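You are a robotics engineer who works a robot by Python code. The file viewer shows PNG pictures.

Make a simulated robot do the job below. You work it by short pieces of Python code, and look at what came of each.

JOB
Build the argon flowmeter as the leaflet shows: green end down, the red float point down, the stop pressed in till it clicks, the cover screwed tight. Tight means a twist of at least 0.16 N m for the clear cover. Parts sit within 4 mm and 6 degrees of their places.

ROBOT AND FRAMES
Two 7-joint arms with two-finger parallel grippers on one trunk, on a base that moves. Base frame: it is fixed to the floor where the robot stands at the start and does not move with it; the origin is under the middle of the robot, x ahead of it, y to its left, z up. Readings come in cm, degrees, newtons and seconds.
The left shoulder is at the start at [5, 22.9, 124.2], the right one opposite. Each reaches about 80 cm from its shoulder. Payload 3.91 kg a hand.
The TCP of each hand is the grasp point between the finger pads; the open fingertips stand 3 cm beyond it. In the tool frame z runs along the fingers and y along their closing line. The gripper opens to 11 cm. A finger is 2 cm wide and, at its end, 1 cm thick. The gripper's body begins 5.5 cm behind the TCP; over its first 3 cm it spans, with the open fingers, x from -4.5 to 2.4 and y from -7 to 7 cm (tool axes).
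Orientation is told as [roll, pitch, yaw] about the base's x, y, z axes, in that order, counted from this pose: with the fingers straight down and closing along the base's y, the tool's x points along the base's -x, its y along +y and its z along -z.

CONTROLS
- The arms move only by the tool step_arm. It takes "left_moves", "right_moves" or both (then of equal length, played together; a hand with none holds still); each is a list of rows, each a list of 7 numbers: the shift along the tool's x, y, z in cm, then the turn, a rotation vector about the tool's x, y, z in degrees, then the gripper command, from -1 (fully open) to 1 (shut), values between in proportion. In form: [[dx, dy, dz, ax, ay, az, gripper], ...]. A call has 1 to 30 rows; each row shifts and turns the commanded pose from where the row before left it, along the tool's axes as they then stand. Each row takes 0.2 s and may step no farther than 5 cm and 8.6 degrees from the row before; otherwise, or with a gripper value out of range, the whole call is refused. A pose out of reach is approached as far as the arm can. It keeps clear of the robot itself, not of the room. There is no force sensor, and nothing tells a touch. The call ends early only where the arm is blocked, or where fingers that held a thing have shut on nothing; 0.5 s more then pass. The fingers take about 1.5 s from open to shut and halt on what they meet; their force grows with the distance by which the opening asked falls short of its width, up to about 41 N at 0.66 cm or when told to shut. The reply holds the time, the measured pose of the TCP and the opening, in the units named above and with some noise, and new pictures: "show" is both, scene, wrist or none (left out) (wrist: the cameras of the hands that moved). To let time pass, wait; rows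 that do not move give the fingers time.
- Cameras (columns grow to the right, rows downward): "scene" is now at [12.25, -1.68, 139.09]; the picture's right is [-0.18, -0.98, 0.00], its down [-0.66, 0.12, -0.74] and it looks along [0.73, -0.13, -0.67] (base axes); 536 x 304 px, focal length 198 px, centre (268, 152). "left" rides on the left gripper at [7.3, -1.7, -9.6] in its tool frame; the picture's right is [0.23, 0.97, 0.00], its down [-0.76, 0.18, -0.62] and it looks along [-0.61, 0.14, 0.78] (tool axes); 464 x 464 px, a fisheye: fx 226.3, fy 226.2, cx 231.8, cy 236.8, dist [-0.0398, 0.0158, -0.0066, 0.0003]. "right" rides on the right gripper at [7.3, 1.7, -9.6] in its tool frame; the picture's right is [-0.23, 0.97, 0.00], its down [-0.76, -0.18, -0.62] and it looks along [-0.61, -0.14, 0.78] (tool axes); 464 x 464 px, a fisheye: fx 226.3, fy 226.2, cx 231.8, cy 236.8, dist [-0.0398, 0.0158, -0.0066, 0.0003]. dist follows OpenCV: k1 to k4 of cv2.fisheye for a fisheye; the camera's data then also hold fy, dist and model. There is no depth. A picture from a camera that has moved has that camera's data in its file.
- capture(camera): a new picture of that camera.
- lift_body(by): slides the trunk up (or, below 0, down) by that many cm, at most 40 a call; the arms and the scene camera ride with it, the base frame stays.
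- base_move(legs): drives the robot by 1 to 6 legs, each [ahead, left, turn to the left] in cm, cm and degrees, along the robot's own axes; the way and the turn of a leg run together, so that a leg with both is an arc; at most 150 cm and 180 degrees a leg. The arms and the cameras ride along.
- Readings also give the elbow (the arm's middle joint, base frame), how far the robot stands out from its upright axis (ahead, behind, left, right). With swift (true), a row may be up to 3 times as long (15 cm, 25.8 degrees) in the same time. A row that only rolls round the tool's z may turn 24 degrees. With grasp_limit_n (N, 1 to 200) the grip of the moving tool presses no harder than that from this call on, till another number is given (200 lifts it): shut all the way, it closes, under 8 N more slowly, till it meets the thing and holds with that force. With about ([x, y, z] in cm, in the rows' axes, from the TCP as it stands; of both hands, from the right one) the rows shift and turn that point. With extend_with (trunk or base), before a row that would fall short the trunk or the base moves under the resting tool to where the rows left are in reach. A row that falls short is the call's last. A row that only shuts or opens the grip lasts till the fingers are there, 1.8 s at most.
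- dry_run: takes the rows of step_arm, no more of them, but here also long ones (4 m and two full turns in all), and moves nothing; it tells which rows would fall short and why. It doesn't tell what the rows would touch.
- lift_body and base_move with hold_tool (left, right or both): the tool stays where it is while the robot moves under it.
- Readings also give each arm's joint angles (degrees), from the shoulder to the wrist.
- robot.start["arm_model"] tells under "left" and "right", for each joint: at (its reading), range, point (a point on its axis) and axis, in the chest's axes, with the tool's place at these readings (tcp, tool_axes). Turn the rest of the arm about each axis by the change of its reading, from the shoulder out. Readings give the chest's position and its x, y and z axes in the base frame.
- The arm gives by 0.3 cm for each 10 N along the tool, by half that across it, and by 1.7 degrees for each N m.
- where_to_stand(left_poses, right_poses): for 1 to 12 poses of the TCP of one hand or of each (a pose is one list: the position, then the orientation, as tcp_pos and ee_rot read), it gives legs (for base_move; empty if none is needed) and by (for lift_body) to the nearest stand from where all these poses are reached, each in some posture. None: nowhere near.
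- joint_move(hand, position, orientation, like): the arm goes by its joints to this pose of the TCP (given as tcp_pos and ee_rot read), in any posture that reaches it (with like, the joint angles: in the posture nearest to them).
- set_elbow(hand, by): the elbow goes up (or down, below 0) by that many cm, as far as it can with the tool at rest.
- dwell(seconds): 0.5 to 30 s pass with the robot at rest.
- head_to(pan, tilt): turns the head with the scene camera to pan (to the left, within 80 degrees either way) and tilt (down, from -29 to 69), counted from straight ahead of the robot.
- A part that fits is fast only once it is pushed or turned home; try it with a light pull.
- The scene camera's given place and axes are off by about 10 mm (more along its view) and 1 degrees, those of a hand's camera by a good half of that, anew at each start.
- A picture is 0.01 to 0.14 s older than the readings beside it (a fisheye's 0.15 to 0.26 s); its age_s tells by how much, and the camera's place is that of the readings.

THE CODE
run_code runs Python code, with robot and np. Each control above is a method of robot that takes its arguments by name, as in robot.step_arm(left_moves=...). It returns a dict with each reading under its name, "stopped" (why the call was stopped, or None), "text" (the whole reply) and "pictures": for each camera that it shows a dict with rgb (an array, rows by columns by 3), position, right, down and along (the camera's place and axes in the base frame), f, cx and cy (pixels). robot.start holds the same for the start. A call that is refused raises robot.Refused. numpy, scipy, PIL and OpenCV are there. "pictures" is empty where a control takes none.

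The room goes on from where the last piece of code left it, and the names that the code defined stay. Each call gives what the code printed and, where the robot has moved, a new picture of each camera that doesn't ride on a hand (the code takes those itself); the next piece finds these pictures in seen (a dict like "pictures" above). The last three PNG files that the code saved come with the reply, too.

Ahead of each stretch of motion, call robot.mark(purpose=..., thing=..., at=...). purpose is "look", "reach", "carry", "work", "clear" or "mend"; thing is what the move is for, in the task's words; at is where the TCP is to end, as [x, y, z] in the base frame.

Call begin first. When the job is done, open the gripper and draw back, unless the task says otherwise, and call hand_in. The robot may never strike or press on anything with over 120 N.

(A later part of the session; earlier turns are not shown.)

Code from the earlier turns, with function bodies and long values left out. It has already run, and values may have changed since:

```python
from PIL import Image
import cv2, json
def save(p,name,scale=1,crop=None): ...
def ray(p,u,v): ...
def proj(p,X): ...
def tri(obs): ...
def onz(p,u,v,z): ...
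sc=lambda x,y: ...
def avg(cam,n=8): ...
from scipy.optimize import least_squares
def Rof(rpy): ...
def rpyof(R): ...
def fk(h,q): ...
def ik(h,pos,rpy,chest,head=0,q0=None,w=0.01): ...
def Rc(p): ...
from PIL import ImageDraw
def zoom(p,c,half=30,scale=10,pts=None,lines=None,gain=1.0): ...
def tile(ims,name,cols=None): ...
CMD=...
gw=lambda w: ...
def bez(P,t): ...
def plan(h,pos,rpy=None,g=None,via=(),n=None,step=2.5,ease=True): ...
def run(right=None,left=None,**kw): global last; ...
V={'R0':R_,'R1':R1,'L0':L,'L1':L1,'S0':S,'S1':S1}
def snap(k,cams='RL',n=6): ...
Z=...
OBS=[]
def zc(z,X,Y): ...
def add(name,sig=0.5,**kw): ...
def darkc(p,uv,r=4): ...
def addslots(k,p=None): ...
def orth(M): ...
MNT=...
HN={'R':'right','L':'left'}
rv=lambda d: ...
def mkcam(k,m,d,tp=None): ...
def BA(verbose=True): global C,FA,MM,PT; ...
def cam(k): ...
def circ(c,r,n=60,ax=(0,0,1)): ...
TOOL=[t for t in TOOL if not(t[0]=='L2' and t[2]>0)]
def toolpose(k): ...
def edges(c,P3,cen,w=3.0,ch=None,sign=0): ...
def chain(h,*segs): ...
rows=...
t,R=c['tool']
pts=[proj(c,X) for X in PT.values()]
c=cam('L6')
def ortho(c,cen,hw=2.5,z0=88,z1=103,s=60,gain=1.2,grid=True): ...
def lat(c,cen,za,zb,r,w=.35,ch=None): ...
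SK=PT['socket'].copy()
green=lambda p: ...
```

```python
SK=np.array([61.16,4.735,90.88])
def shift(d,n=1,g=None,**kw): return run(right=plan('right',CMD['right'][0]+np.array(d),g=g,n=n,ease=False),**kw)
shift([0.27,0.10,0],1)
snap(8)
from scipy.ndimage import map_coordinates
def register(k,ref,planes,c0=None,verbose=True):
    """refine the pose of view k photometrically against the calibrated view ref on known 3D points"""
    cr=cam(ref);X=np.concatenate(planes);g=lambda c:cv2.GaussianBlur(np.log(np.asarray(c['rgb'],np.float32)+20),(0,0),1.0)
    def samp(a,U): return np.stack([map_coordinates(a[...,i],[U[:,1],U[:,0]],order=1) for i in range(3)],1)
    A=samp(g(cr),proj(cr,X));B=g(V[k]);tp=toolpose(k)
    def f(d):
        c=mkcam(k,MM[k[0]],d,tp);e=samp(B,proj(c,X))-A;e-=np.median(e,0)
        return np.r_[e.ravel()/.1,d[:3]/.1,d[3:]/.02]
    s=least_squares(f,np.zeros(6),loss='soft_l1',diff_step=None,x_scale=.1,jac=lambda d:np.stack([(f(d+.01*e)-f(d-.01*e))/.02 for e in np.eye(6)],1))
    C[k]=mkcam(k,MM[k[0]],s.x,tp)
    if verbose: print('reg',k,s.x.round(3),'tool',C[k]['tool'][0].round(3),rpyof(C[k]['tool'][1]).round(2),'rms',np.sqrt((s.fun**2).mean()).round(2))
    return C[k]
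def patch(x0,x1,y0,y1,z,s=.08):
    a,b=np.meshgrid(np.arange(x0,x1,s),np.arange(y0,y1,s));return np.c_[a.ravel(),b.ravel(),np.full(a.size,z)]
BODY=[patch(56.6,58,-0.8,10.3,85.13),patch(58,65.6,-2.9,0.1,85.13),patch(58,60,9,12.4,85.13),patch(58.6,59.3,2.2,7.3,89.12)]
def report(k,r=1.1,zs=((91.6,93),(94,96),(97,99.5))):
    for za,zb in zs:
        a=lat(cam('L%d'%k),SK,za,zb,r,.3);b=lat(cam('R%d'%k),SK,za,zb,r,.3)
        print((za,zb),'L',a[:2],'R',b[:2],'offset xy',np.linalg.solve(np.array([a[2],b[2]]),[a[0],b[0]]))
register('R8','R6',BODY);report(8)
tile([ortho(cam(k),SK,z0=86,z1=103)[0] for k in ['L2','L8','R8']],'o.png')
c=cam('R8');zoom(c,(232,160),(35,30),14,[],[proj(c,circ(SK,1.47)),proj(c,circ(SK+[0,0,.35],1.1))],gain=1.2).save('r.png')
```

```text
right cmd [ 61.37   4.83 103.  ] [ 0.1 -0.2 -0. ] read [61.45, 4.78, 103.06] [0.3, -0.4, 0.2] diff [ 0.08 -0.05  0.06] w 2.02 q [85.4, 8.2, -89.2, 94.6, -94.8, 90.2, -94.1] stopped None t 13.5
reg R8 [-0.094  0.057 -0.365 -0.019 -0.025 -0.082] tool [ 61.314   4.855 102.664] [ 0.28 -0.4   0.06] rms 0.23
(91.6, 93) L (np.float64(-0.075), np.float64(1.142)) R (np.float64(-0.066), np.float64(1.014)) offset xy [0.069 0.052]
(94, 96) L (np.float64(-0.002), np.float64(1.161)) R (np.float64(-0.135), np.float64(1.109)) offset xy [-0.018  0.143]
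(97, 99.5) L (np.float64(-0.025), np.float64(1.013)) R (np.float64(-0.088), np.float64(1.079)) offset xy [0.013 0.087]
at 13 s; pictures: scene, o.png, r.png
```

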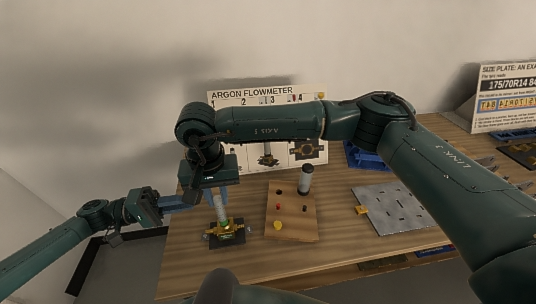

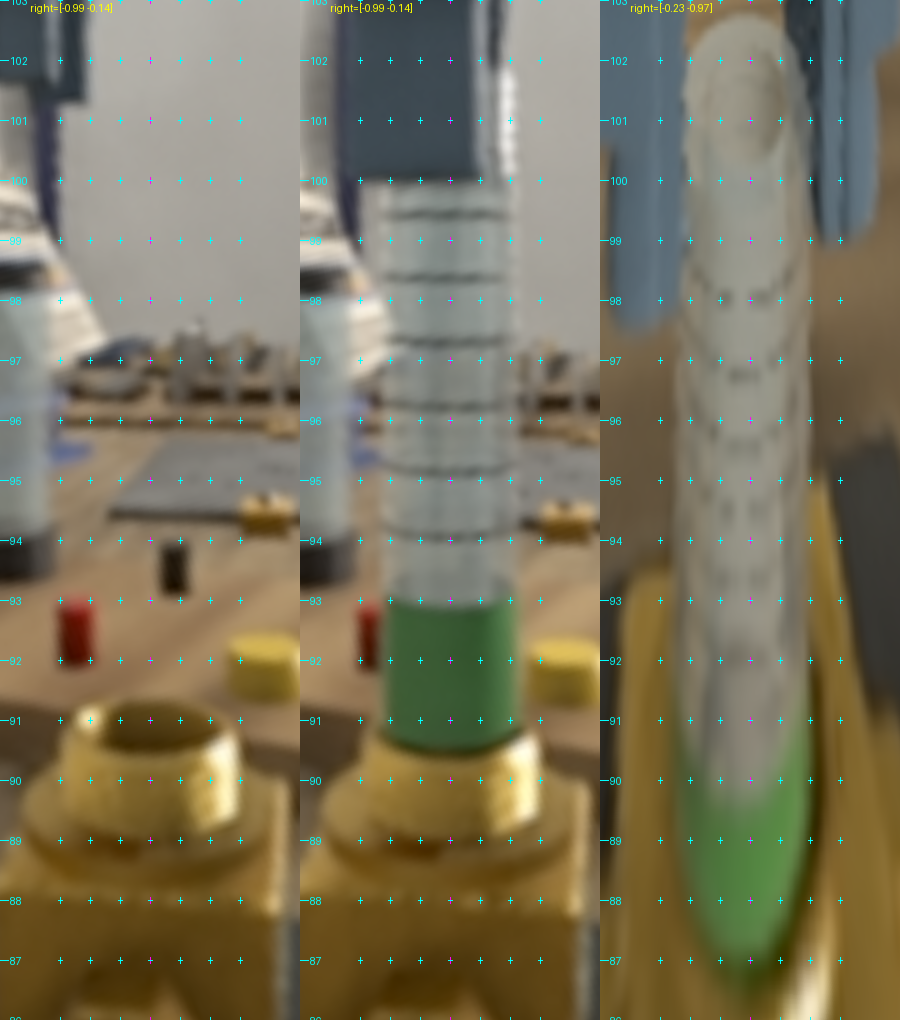

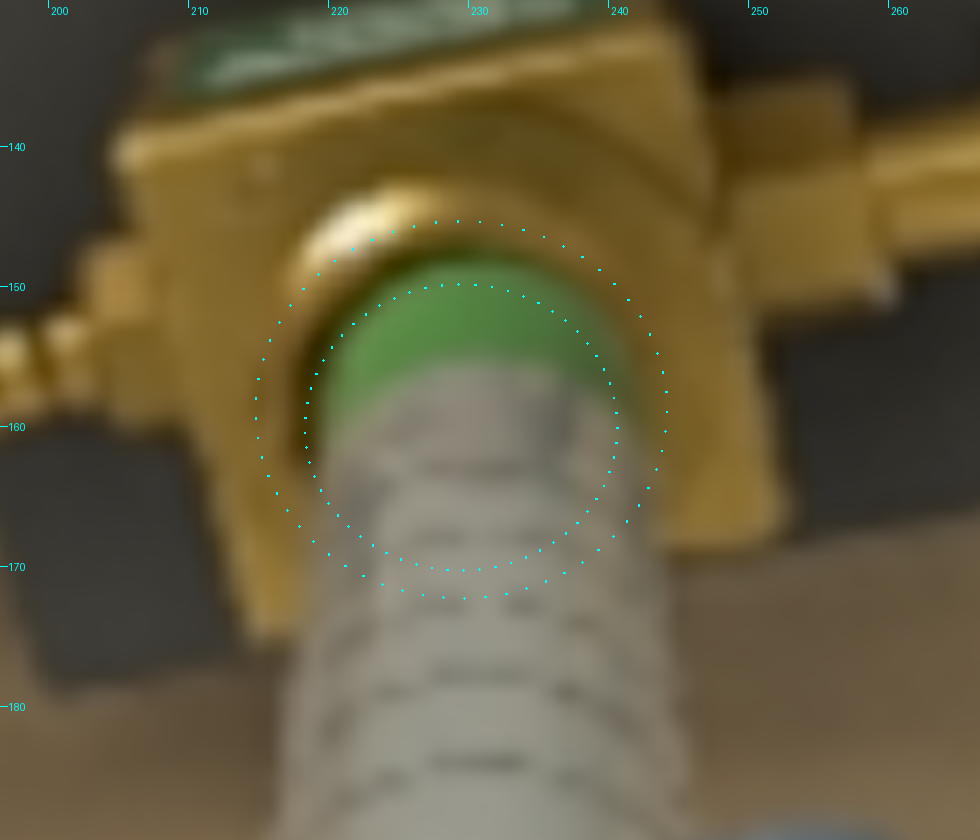

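```python
p=CMD['right'][0]
run(right=chain('right',dict(pos=p+[-0.03,-0.1,-0.1],n=1),dict(pos=p+[-0.03,-0.1,-1.2],n=3,ease=False)))
snap(9);register('R9','R6',BODY);report(9,zs=((91.2,91.8),(93,95),(96,98.5)))
tile([ortho(cam(k),SK,z0=86,z1=103)[0] for k in ['L8','L9','R9']],'o.png')
tile([zoom(cam(k),(232,190),(35,55),8) for k in('R8','R9')],'r.png')
```

```text
right cmd [ 61.34   4.73 101.8 ] [ 0.1 -0.2 -0. ] read [61.37, 4.62, 101.83] [-0.1, -0.2, 0.2] diff [ 0.03 -0.11  0.03] w 2.02 q [84.3, 8.1, -90.3, 94.2, -95.9, 89.3, -94.3] stopped None t 14.5
reg R9 [ 0.049  0.084 -0.113  0.012 -0.226 -0.044] tool [ 61.4     4.76  101.662] [-0.06 -0.39  0.06] rms 0.25
(91.2, 91.8) L (np.float64(-0.046), np.float64(1.025)) R (np.float64(0.104), np.float64(0.949)) offset xy [ 0.063 -0.121]
(93, 95) L (np.float64(-0.03), np.float64(1.16)) R (np.float64(0.148), np.float64(1.257)) offset xy [ 0.053 -0.164]
(96, 98.5) L (np.float64(0.055), np.float64(1.063)) R (np.float64(-0.005), np.float64(1.078)) offset xy [-0.058  0.019]
at 15 s; pictures: scene, o.png, r.png
```

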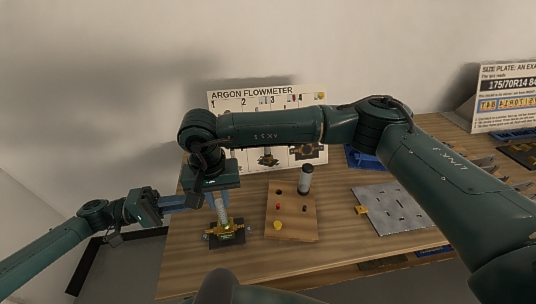

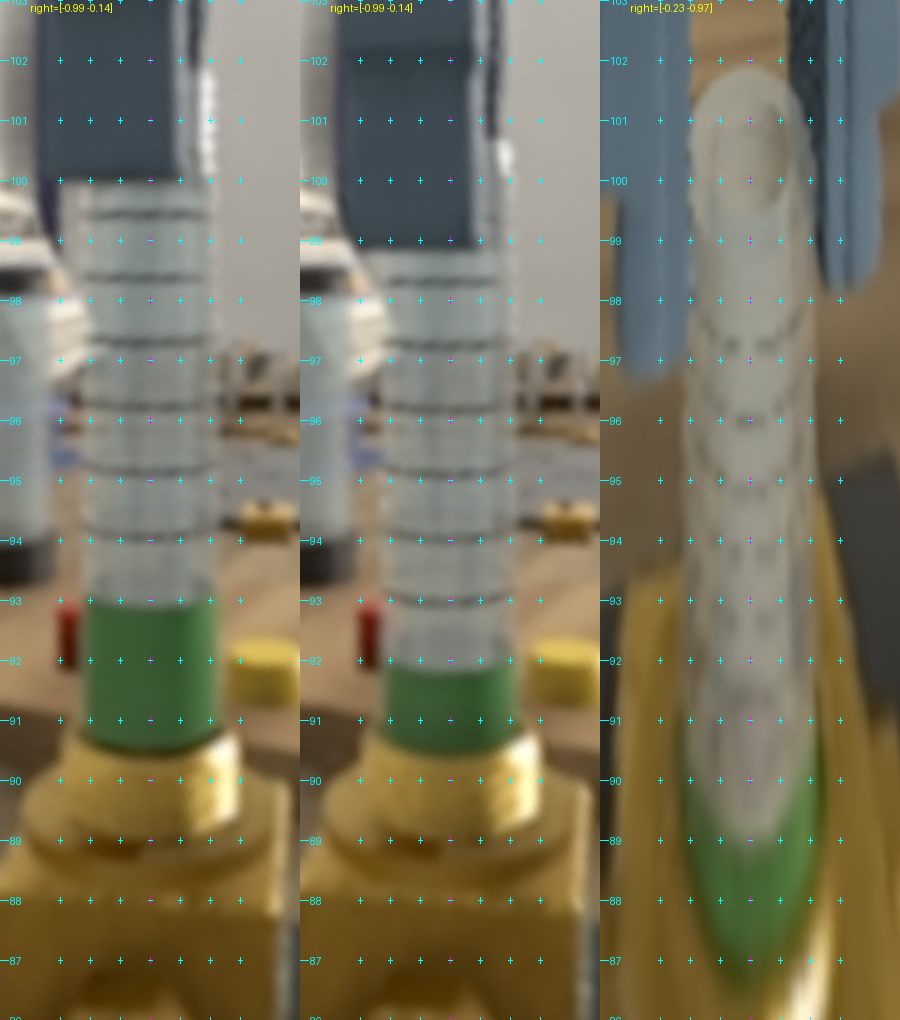

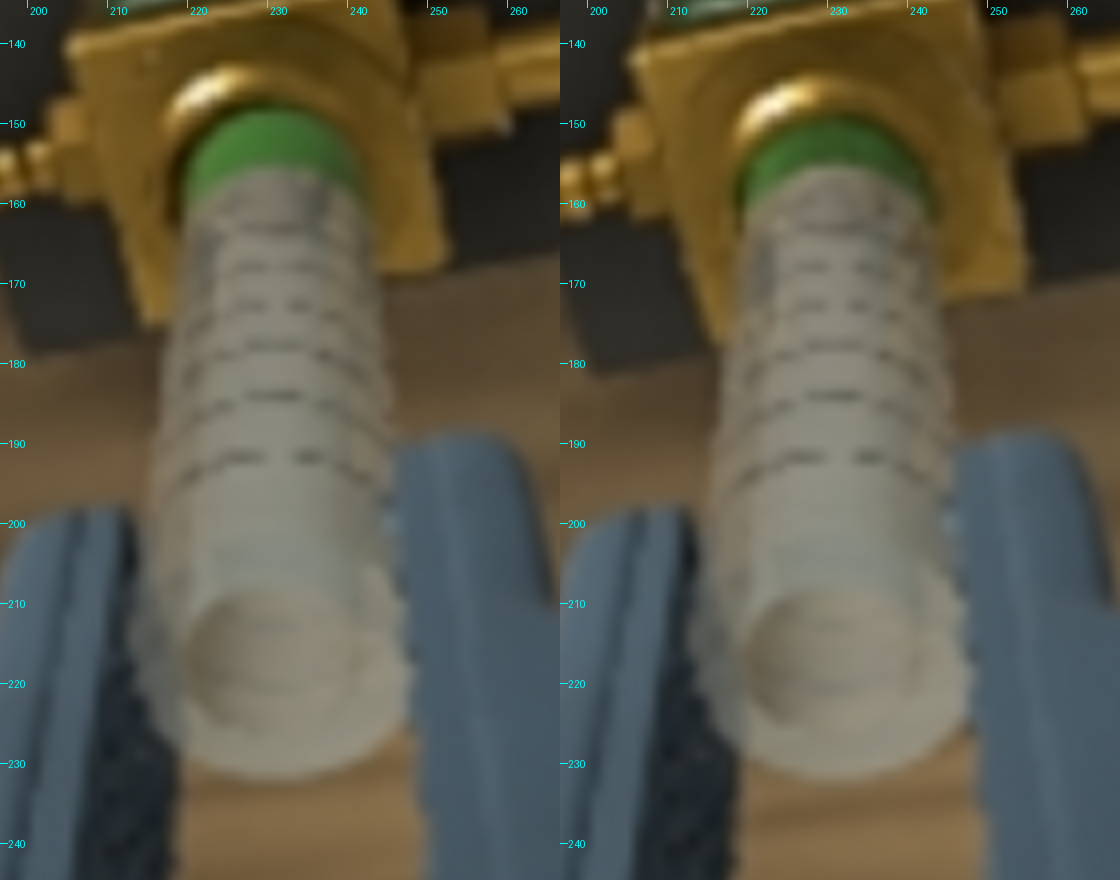

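```python
shift([0,0,-1.4],4)
snap(10);register('R10','R6',BODY);report(10,zs=((92,94),(95,97.3)))
tile([ortho(cam(k),SK,z0=86,z1=103)[0] for k in ['L9','L10','R10']],'o.png')
tile([zoom(cam(k),(232,190),(35,55),8) for k in('R9','R10')],'r.png')
```

```text
right cmd [ 61.34   4.73 100.4 ] [ 0.1 -0.2 -0. ] read [61.36, 4.75, 101.28] [0.1, -0.6, 0.2] diff [0.02 0.02 0.88] w 2.05 q [83.8, 8.1, -90.8, 94.2, -96.8, 88.6, -94.2] stopped None t 15.6
reg R10 [-0.007  0.042  0.018 -0.074  0.092 -0.054] tool [ 61.357   4.755 100.85 ] [ 0.07 -0.5   0.06] rms 0.25
(92, 94) L (np.float64(-0.174), np.float64(1.086)) R (np.float64(-0.017), np.float64(1.098)) offset xy [ 0.179 -0.023]
(95, 97.3) L (np.float64(-0.1), np.float64(1.139)) R (np.float64(0.0), np.float64(1.094)) offset xy [ 0.104 -0.024]
at 16 s; pictures: scene, o.png, r.png
```

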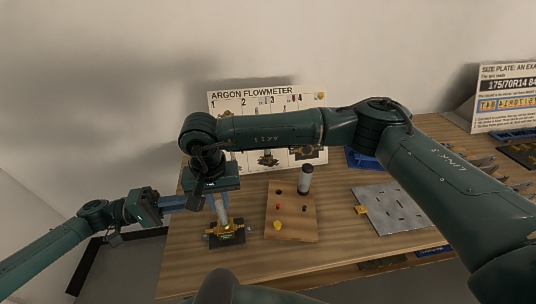

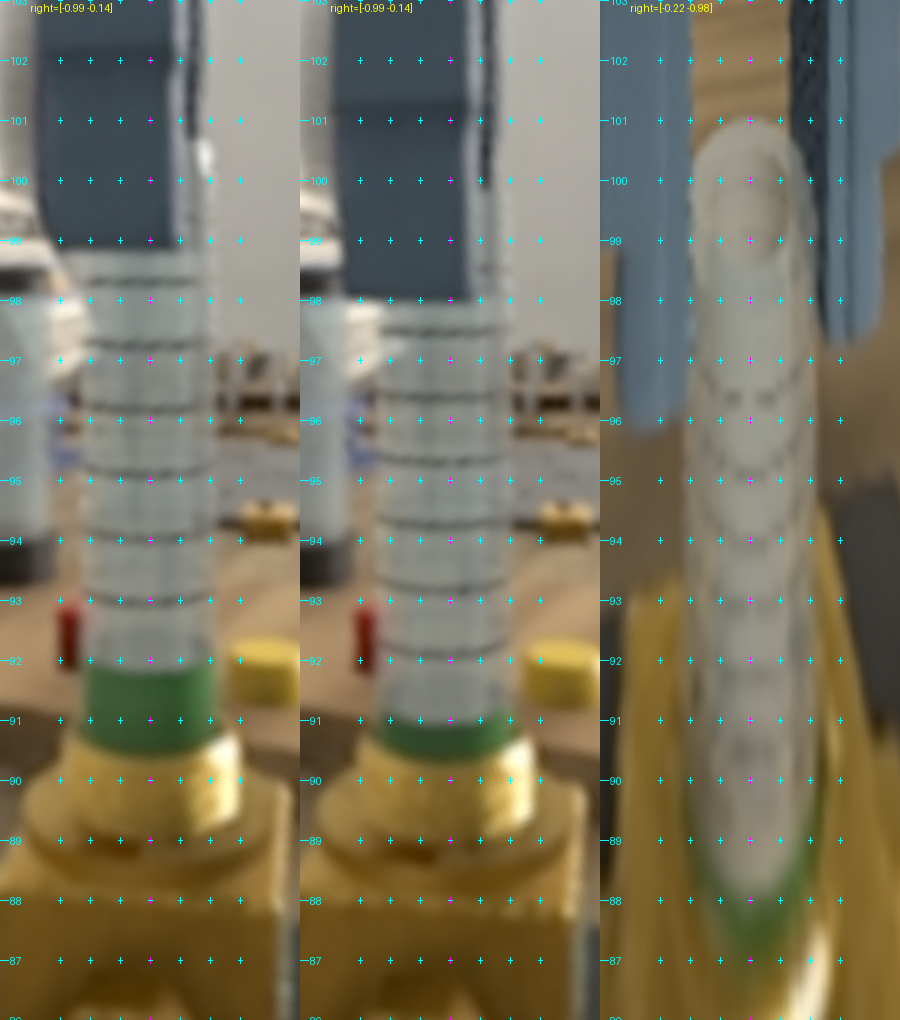

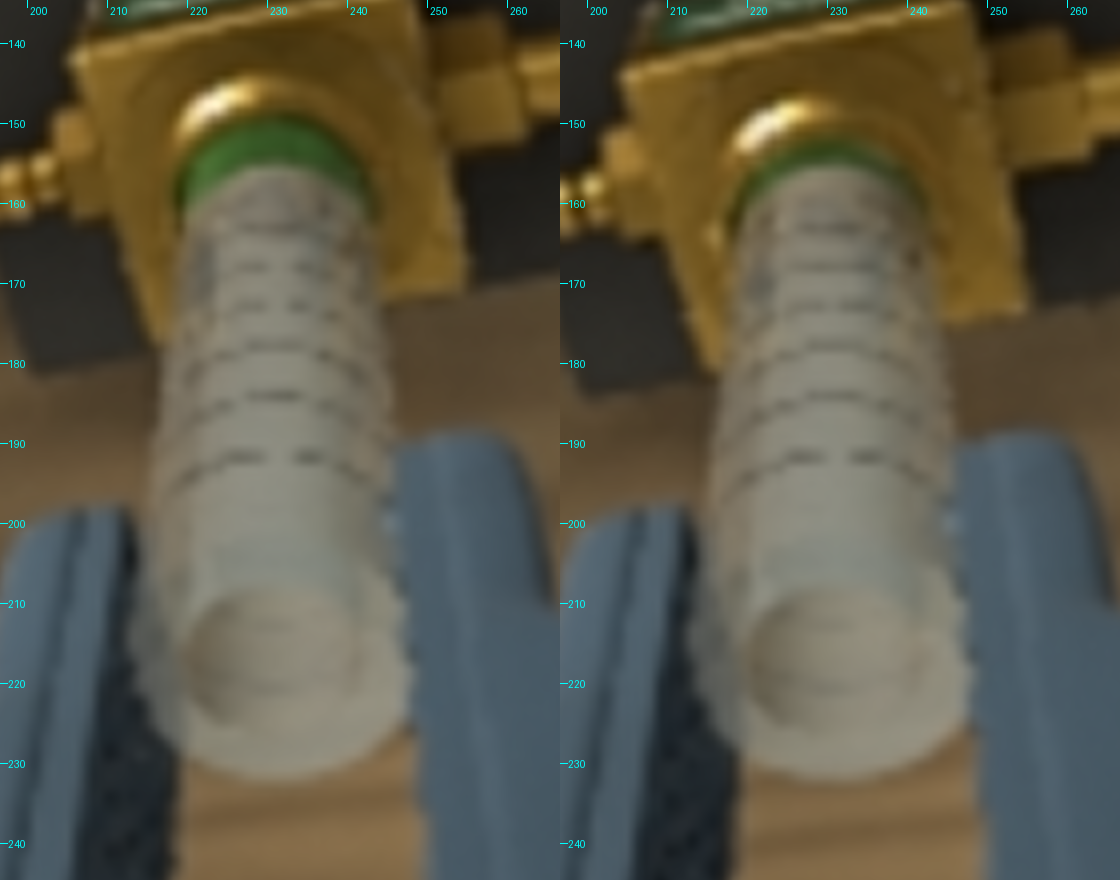

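```python
robot.mark(purpose="clear",thing="tube with the green end",at=[61.34,4.73,104])
run(right=[[0,0,-0.45,0,0,0,1],[0,0,0,0,0,0,gw(3.4)],[0,0,-1.3,0,0,0,gw(3.4)],[0,0,-1.85,0,0,0,gw(3.4)]])
snap(11);register('R11','R6',BODY);report(11,zs=((92,94),(95,97.3),(97.5,99)))
robot.mark(purpose="reach",thing="red float",at=[65.62,-11.16,89.85])
run(right=plan('right',[65.62,-11.16,92.6],[0,0,20],gw(2.8),via=[[63,-3,107],[65.62,-11.16,104]],n=11))
snap(12)
tile([ortho(cam(k),SK,z0=86,z1=103)[0] for k in ['L10','L11','R11','L12']],'o.png')
c=cam('R12');t,R=c['tool'];pts=[proj(c,X) for X in PT.values()]
zoom(c,(232,150),(110,110),5,pts,[proj(c,circ(t+R@[0,0,t[2]-88.14],.58))],gain=1.2).save('r.png')
tile([ortho(cam(k),PT['red'],z0=85,z1=94,s=80)[0] for k in ['L12','R12']],'l.png')
```

```text
right cmd [ 61.33   4.72 104.  ] [ 0.1 -0.2 -0. ] read [61.33, 4.72, 104.0] [0.3, -0.1, 0.2] diff [ 0. -0.  0.] w 3.44 q [86.2, 8.2, -88.5, 94.6, -93.7, 91.0, -94.1] stopped None t 17.0
reg R11 [-0.038  0.051 -1.227  0.049 -0.072 -0.026] tool [ 61.343   4.782 102.781] [ 0.36 -0.18  0.08] rms 0.26
(92, 94) L (np.float64(-0.065), np.float64(1.116)) R (np.float64(0.183), np.float64(0.98)) offset xy [ 0.094 -0.209]
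(95, 97.3) L (np.float64(-0.015), np.float64(1.135)) R (np.float64(0.047), np.float64(1.092)) offset xy [ 0.022 -0.053]
(97.5, 99) L (np.float64(-0.051), np.float64(1.019)) R (np.float64(0.054), np.float64(1.065)) offset xy [ 0.061 -0.069]
right cmd [ 65.62 -11.16  92.6 ] [ 0.  0. 20.] read [65.77, -11.39, 92.68] [0.1, 0.2, 20.0] diff [ 0.15 -0.23  0.08] w 2.82 q [75.8, 32.6, -95.1, 98.2, -103.8, 79.4, -132.8] stopped None t 19.7
at 20 s; pictures: scene, o.png, r.png, l.png
```

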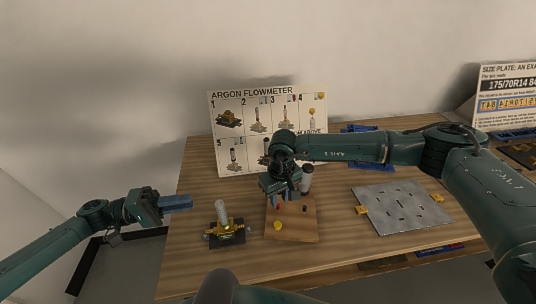

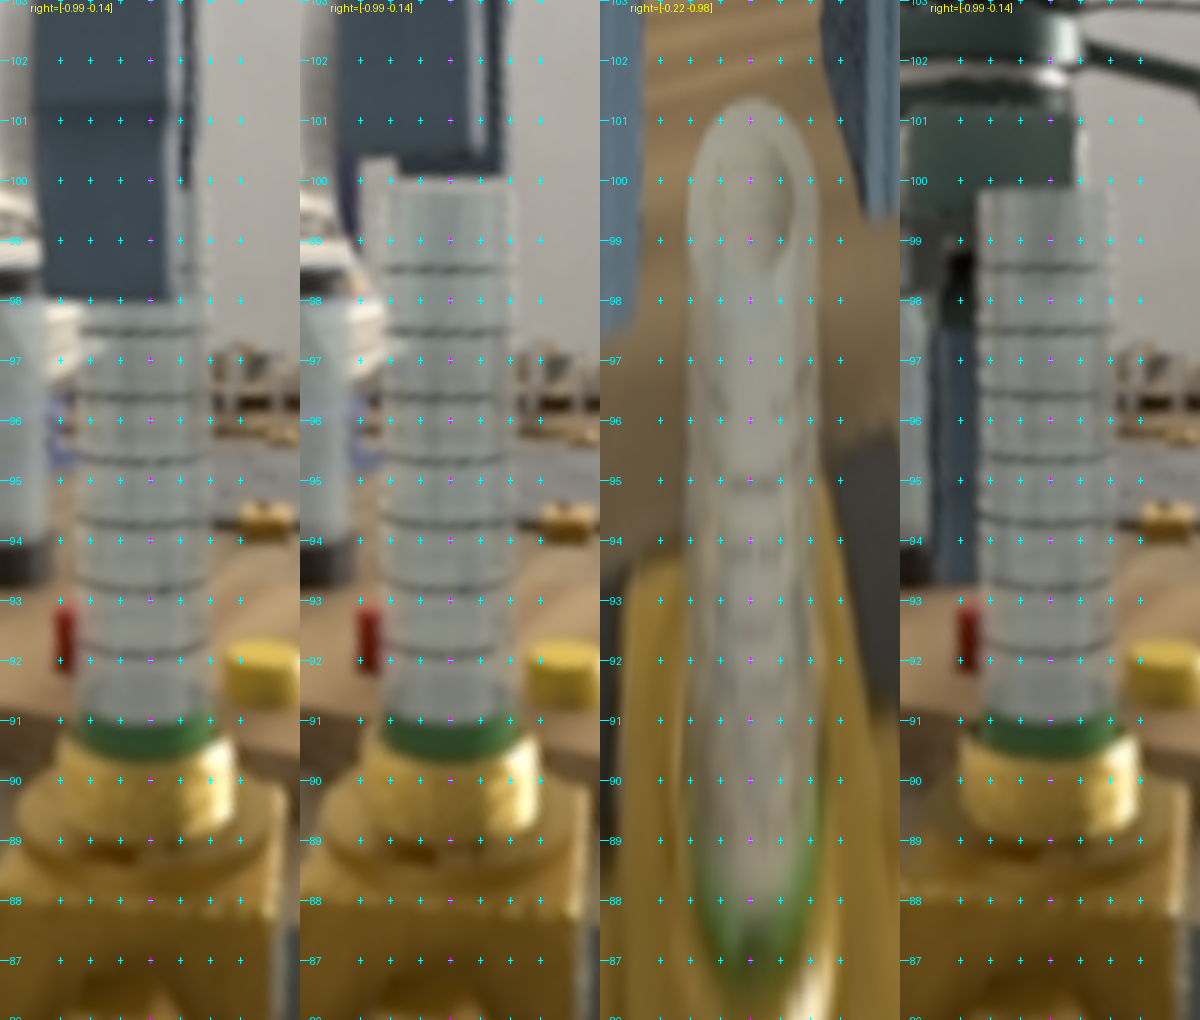

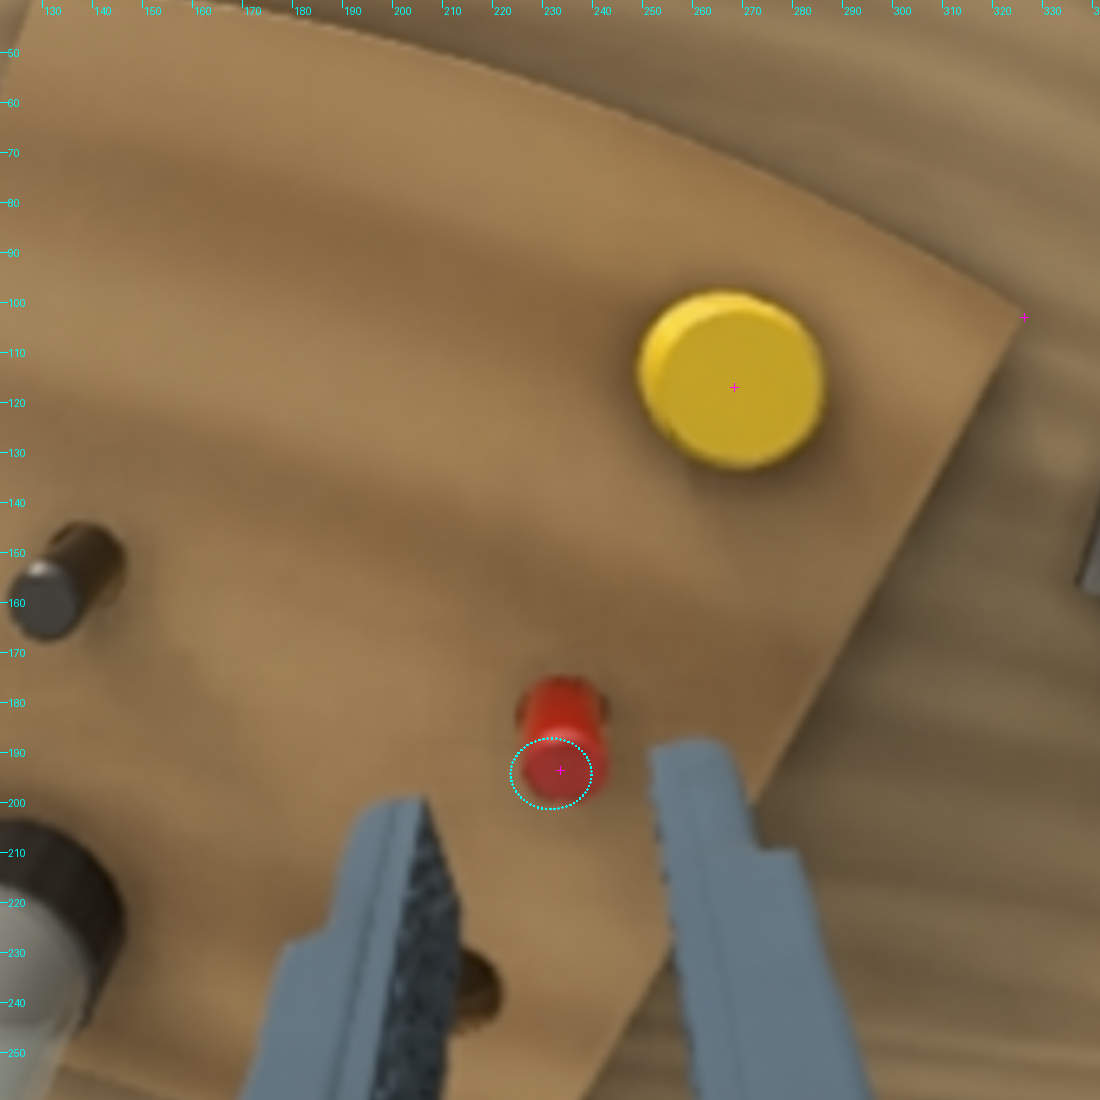

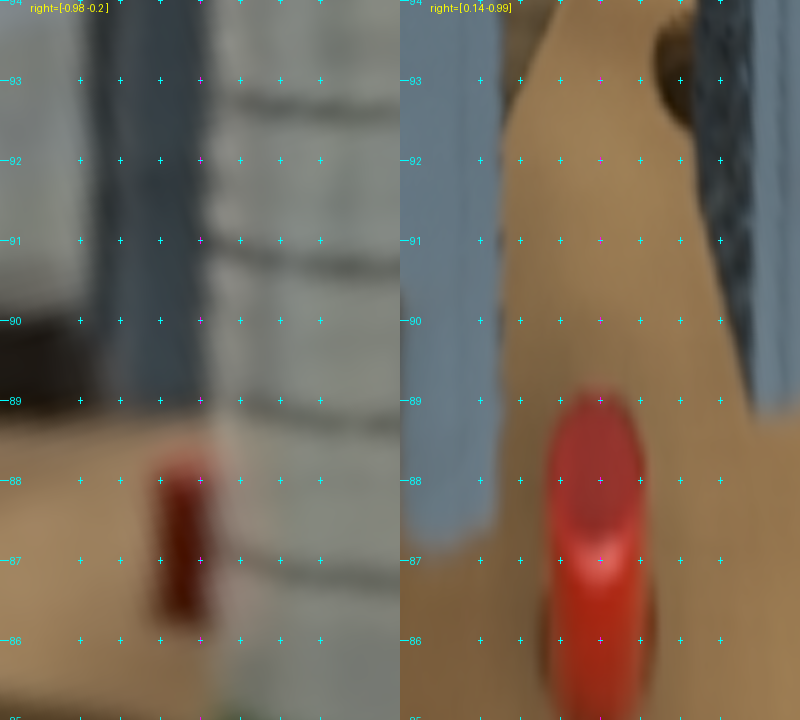

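```python
print([robot.capture(camera='right')['pictures']['right']['age_s'] for i in range(5)])
last=robot.dwell(seconds=0.5);print(last['right_tcp_pos'],last['right_ee_rot'],last['right_joint angles'],last['clock'])
snap(13)
c=cam('R13');t,R=c['tool'];pts=[proj(c,X) for X in PT.values()];print(t)
zoom(c,(262,150),(80,70),8,pts,[proj(c,circ(t+R@[0,0,t[2]-88.14],.58))],gain=1.2).save('r.png')
zoom(c,(390,170),(70,70),7,pts,gain=1.2).save('r2.png')
tile([ortho(cam(k),PT['red'],z0=85,z1=94,s=80)[0] for k in ['L12','L13','R13']],'l.png')
```

```text
[0.254, 0.254, 0.254, 0.254, 0.254]
[65.77, -11.4, 92.73] [0.0, 0.2, 20.0] [75.9, 32.6, -95.1, 98.3, -103.8, 79.5, -132.7] 20.2
[ 65.711 -11.291  92.64 ]
at 20 s; pictures: scene, r.png, r2.png, l.png
```

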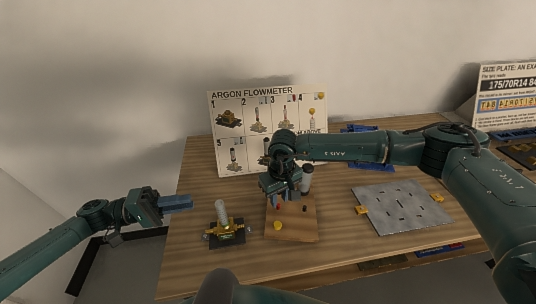

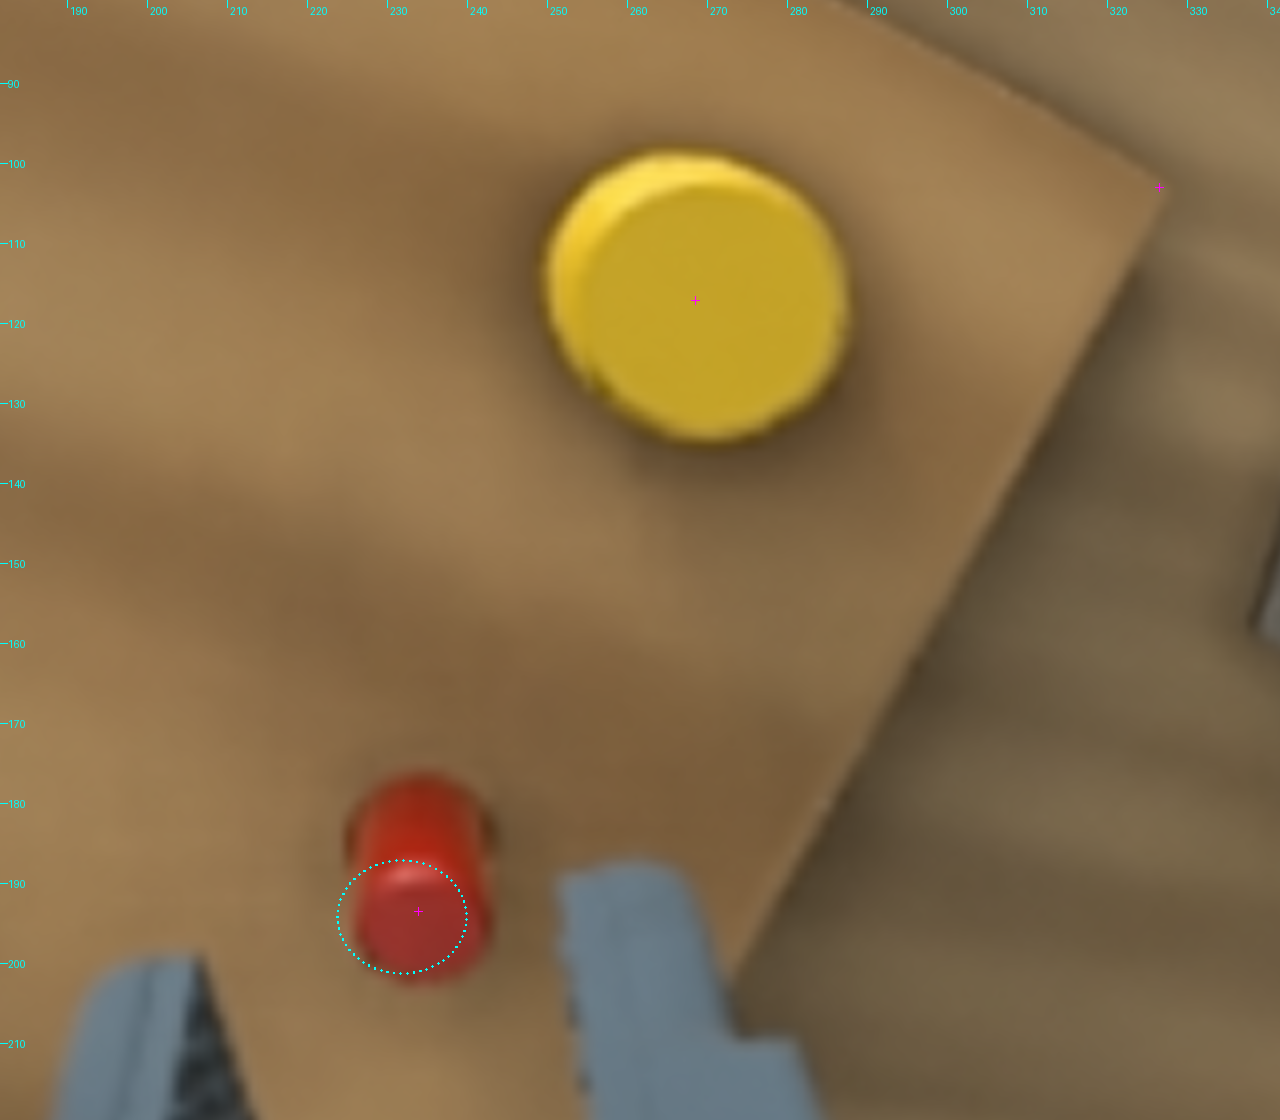

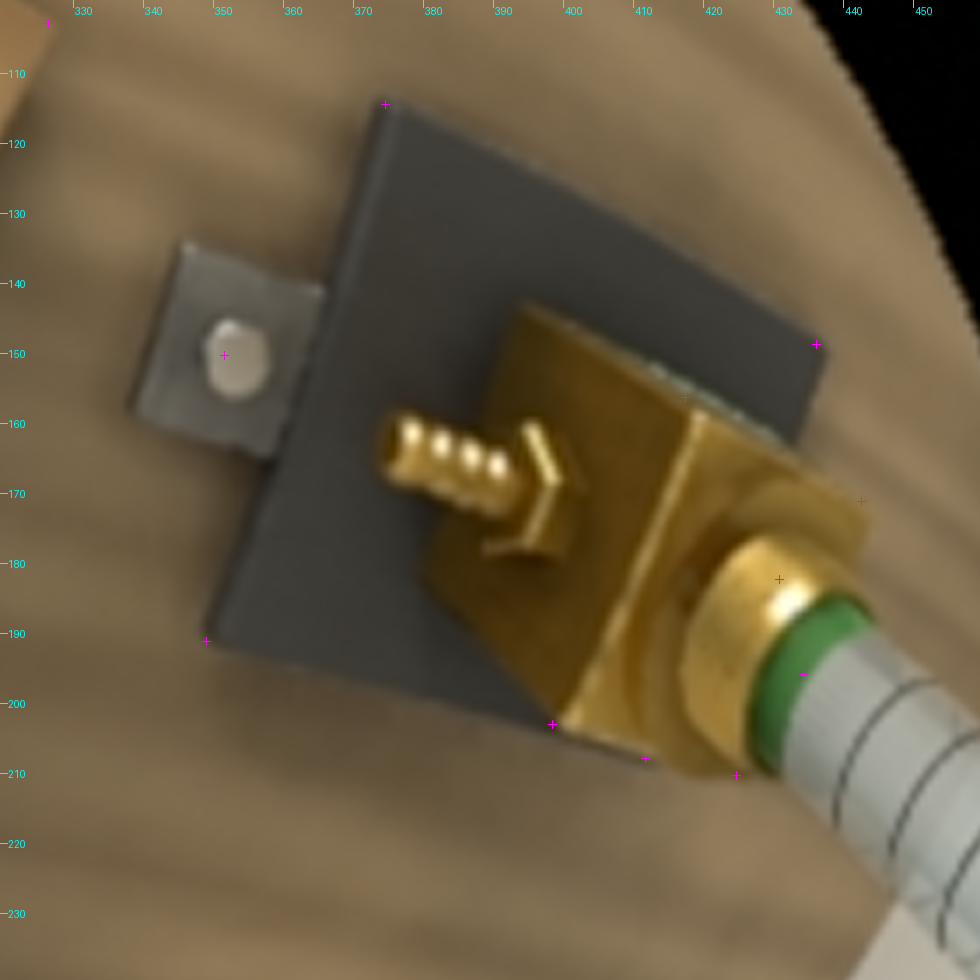

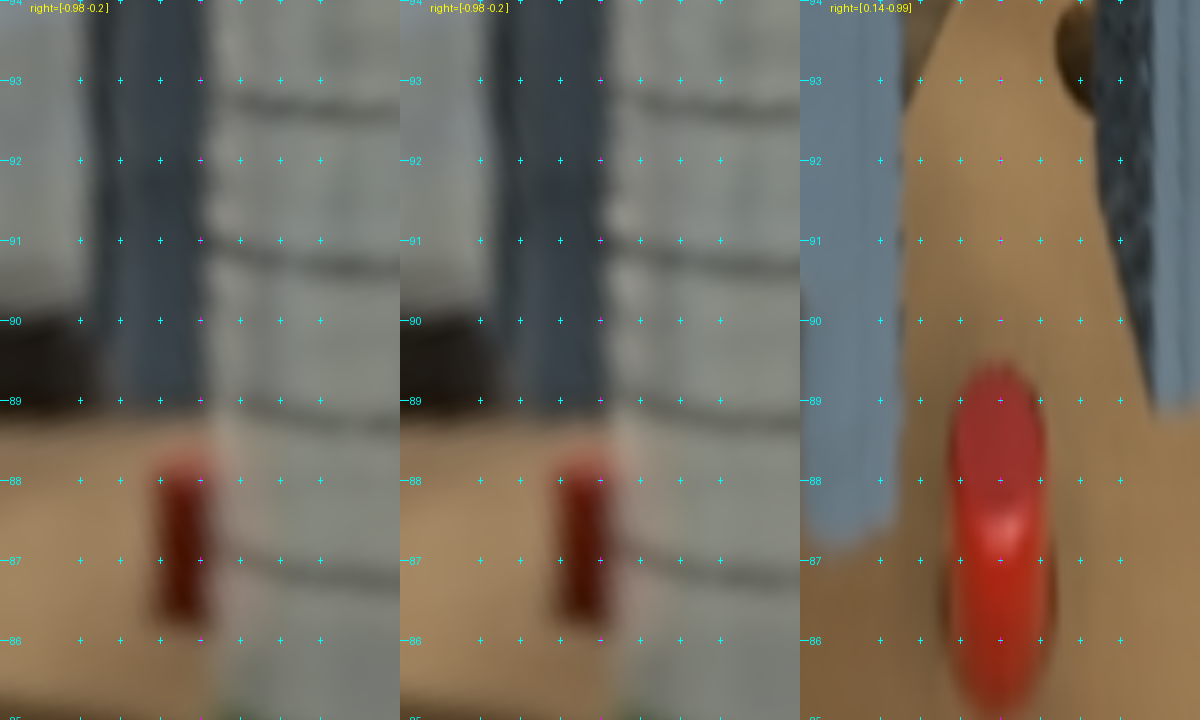

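```python
Z['R13a']=(182,80,8);Z['R13b']=(320,100,7)
add('red',.3,R13a=(424,928));add('yellow',.3,R13a=(712,312));add('bFL',.4,R13a=(1172,188))
add('pFR',R13b=(397,97));add('pFL',R13b=(831,350));add('pBR',R13b=(221,648));add('cFR',R13b=(700,408));add('cBR',R13b=(562,730));add('cFL',R13b=(874,512));add('boltR',.4,R13b=(240,361))
TOOL+=[('R13',1,-1.41,*zc('R13a',203,955)),('R13',1,1.41,*zc('R13a',553,876))]
def track(a,b,names=None,win=11):
    g=lambda k:np.clip(np.asarray(V[k]['rgb']).mean(2)*1.3,0,255).astype(np.uint8)
    ob=[o for o in OBS if o[0]==a and (names is None or o[1] in names)];p=np.float32([o[2:4] for o in ob]).reshape(-1,1,2)
    q,st,er=cv2.calcOpticalFlowPyrLK(g(a),g(b),p,None,winSize=(win,win),maxLevel=1,criteria=(3,50,.001))
    for o,u,s in zip(ob,q[:,0],st[:,0]):
        if s: OBS.append((b,o[1],float(u[0]),float(u[1]),o[4]));print(o[1],(u-o[2:4]).round(2),end='; ')
    print()
track('L2','L3');track('R4','R5',['red']);nm=['pFR','pFL','pBR','pBL','cFR','cFL','cBL','boltR'];track('R6','R8',nm);track('R8','R10',nm)
LAG={'R2','R3','R4','R6','L2'}
def toolpose(k):
    p=V[k];c=k[0];t,M=MNT[c];R=Rc(p)@M.T;x=p['position']-R@t
    if c=='S': return x,R
    h=HN[c];xs=[x,np.array(p['read'][h+'_tcp_pos'])];Rs=[R,Rof(p['read'][h+'_ee_rot'])]
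    return np.mean(xs,0),orth(np.mean(Rs,0))
def BA(verbose=True):
    global MM,PT,FA
    views=sorted({o[0] for o in OBS}|{t[0] for t in TOOL});names=sorted({o[1] for o in OBS})
    names=[n for n in names if sum(o[1]==n for o in OBS)>1];ob=[o for o in OBS if o[1] in names]
    TP={k:toolpose(k) for k in views}
    X0=np.array([tri([(V[o[0]],o[2],o[3]) for o in ob if o[1]==n])[0] for n in names]);nv=len(views)
    sg=np.array([[.35]*3+[.2]*3 if k in LAG else [.08]*3+[.08]*3 for k in views])
    G={k:([names.index(o[1]) for o in ob if o[0]==k],np.array([o[2:5] for o in ob if o[0]==k]).reshape(-1,3)) for k in views}
    def un(x):
        m=dict(zip('RLS',x[:18].reshape(3,6)));d=x[18:18+6*nv].reshape(nv,6);X=x[18+6*nv:-3].reshape(-1,3)
        return m,d,X,{k:mkcam(k,m[k[0]],d[i],TP[k]) for i,k in enumerate(views)}
    def f(x,rep=False):
        m,d,X,cs=un(x);r=[]
        for c in 'RL': r+=[m[c][:3]/.35,m[c][3:]/.4]
        r+=[m['S'][:3]/1,m['S'][3:]/.8,(d/sg).ravel(),[(x[-2]-1)/.15,(x[-1]-3)/.05,x[-3]/.05]]
        for k in views:
            i,o=G[k]
            if len(i)==0: continue
            e=proj(cs[k],X[i])-o[:,:2];r.append((e/o[:,2:]).ravel())
            if rep: print(k,'rms',np.sqrt((e**2).mean()).round(2),'d',d[views.index(k)].round(2),[(names[a],b.round(1).tolist()) for a,b in zip(i,e) if np.abs(b).max()>.9])
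        for k,s,y,u,v in TOOL:
            t,R=cs[k]['tool'];e=proj(cs[k],t+R@np.array([s*x[-2],y+np.sign(y)*x[-3],x[-1]]))-[u,v];r.append(e/.5)
        return np.concatenate(r)
    s=least_squares(f,np.r_[np.zeros(18+6*nv),X0.ravel(),0,.95,3],loss='soft_l1',f_scale=2)
    MM,d,X,cs=un(s.x);C.clear();C.update(cs);PT=dict(zip(names,X));FA=s.x[-3:]
    if verbose:
        f(s.x,True);print(MM,FA)
        print({n:PT[n].round(2).tolist() for n in names if not n.startswith(('slot','_'))})
BA();LREF='L3'
t,R=C['R13']['tool'];print(t,'red in tool',R.T@(PT['red']-t))
for k in V:
    if k[0]=='R' and 'cmd' in V[k]:
        p=V[k];Rr=Rc(p)@MNT['R'][1].T;print(k,(p['position']-Rr@MNT['R'][0]-p['cmd']['right'][0]).round(2),(p['read']['right_tcp_pos']-p['cmd']['right'][0]).round(2),(C[k]['tool'][0]-p['cmd']['right'][0]).round(2) if k in C else '')
```

```text
pFR [0.95 0.31]; pFL [0.5  0.39]; pBL [0.29 0.43]; cFR [ 0.52 -0.08]; cFL [0.37 0.02]; cBL [ 0.18 -0.6 ]; socket [0.07 0.93]; yellow [0.84 0.22]; red [0.7  0.21]; tube [0.78 0.2 ]; cover [0.99 0.32]; bFL [0.79 0.25]; boltL [0.66 0.79]; 
red [-0.39  0.39]; 
pFR [-2.34 -0.12]; pFL [-1.72 -1.07]; pBR [-2.17  0.04]; pBL [-1.37 -0.48]; cFR [-3.06 -0.71]; cFL [-2.43 -0.8 ]; cBL [-2.35 -0.21]; boltR [-2.85 -0.4 ]; 
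pFR [-1.72  1.78]; pFL [3.56 0.86]; pBR [-0.46  5.2 ]; pBL [3.24 4.61]; cFR [-0.7   3.84]; cFL [2.2  2.92]; cBL [2.68 5.39]; boltR [-1.82  3.63]; 
L0 rms 0.17 d [ 0.02  0.01  0.01  0.01 -0.02 -0.  ] []
L1 rms 0.33 d [ 0.06 -0.05  0.02 -0.04 -0.04  0.02] [('cover', [-0.6, 1.0])]
L2 rms 0.28 d [ 0.05 -0.05 -0.1   0.35  0.05 -0.1 ] []
L3 rms 0.33 d [ 0.09  0.01 -0.04 -0.01 -0.03 -0.04] [('cBL', [-0.2, 1.0])]
R0 rms 0.17 d [ 0.05  0.03  0.04  0.03 -0.05  0.01] []
R1 rms 0.3 d [ 0.03 -0.05  0.04 -0.04 -0.02  0.01] [('cFR', [0.4, 1.0]), ('cover', [-0.6, 0.9])]
R10 rms 0.22 d [-0.08 -0.05 -0.01 -0.02  0.02  0.  ] []
R13 rms 0.41 d [-0.05  0.04 -0.09  0.01 -0.02 -0.03] [('pFR', [0.1, 1.6])]
R2 rms 0.24 d [ 0.04  0.02  0.08 -0.02  0.1   0.21] []
R3 rms 0.16 d [-0.07  0.08  0.35  0.06  0.02  0.25] []
R4 rms 0.04 d [ 0.03  0.05  0.13 -0.03  0.01  0.03] []
R5 rms 0.05 d [ 0.01  0.07  0.    0.01 -0.   -0.01] []
R6 rms 0.18 d [ 0.03 -0.19  0.24  0.05 -0.01 -0.1 ] []
R8 rms 0.2 d [-0.14 -0.02 -0.03 -0.    0.03 -0.01] []
S1 rms 0.23 d [-0.   -0.    0.01 -0.01  0.    0.  ] []
{'R': array([ 0.304,  0.016, -0.255,  0.086, -0.487, -0.234]), 'L': array([-0.577, -0.201,  0.065,  0.216,  0.021, -0.286]), 'S': array([ 0.248, -0.237, -1.467,  0.064,  0.405, -0.567])} [0.053 0.949 2.984]
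{'bFL': [57.84, -5.5, 86.61], 'bFR': [53.92, -20.09, 86.26], 'boltL': [61.17, 10.79, 85.47], 'boltR': [61.11, -1.59, 85.52], 'cBL': [63.28, 6.81, 89.28], 'cBR': [63.34, 2.46, 89.32], 'cFL': [58.95, 6.81, 89.28], 'cFR': [58.91, 2.44, 89.33], 'cover': [70.29, -20.83, 98.39], 'pBL': [65.01, 9.57, 85.38], 'pBR': [65.06, -0.26, 85.39], 'pFL': [57.24, 9.59, 85.33], 'pFR': [57.24, -0.25, 85.33], 'red': [65.61, -11.19, 88.29], 'socket': [61.09, 4.62, 91.05], 'tube': [71.52, -12.72, 95.86], 'yellow': [59.84, -9.67, 87.88]}
[ 65.748 -11.378  92.594] red in tool [0.054 0.228 4.303]
R2 [ 0.06  0.14 -0.08] [-0.07  0.02  0.06] [0.04 0.1  0.07]
R3 [ 0.04 -0.16 -0.12] [-0.18 -0.07 -0.05] [-0.14 -0.04  0.27]
R4 [ 0.05 -0.02 -0.13] [-0.09 -0.03  0.07] [0.01 0.03 0.1 ]
R5 [ 0.05  0.04 -0.15] [-0.1   0.04  0.05] [-0.01  0.11 -0.05]
R6 [ 0.   -0.2   0.06] [-0.07  0.17  0.09] [-0.01 -0.2   0.31]
R7 [ 0.   -0.2   0.06] [-0.07  0.17  0.09] 
R8 [ 0.07 -0.08  0.06] [ 0.08 -0.05  0.06] [-0.07 -0.08  0.03]
R9 [ 0.01 -0.11 -0.13] [ 0.03 -0.11  0.03] 
R10 [ 0.08 -0.09  0.85] [0.02 0.02 0.88] [-0.03 -0.08  0.86]
R11 [0.21 0.03 0.03] [ 0. -0.  0.] 
R12 [ 0.22 -0.28 -0.03] [ 0.15 -0.23  0.08] 
R13 [ 0.21 -0.28  0.03] [ 0.15 -0.24  0.13] [ 0.13 -0.22 -0.01]
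at 20 s; pictures: none, as the robot has not moved
```

```python
def still(rows,n=2): return rows+[[0,0,0,0,0,0,rows[-1][6]]]*n
SK=np.mean([PT[k] for k in('cFR','cFL','cBR','cBL')],0);SK[2]=PT['socket'][2];print(SK)
run(right=still(plan('right',[65.54,-11.06,90.05],[0,0,20],gw(2.2),via=[[65.54,-11.06,92]],n=3)))
snap(14)
c=cam('R14');t,R=c['tool'];pts=[proj(c,X) for X in PT.values()];print(t)
zoom(c,(250,180),(70,75),8,pts,[proj(c,circ(t+R@[0,0,t[2]-88.29],.6))],gain=1.2).save('r.png')
tile([ortho(cam(k),PT['red'],z0=85,z1=94,s=80)[0] for k in ['L14','R14']],'l.png')
```

```text
[61.118  4.631 91.049]
right cmd [ 65.54 -11.06  90.05] [ 0.  0. 20.] read [65.57, -11.07, 90.16] [0.0, 0.2, 20.0] diff [ 0.03 -0.01  0.11] w 2.2 q [73.4, 31.6, -96.4, 96.4, -106.1, 77.0, -132.8] stopped None t 21.3
[ 65.594 -11.089  90.073]
at 21 s; pictures: scene, r.png, l.png
```

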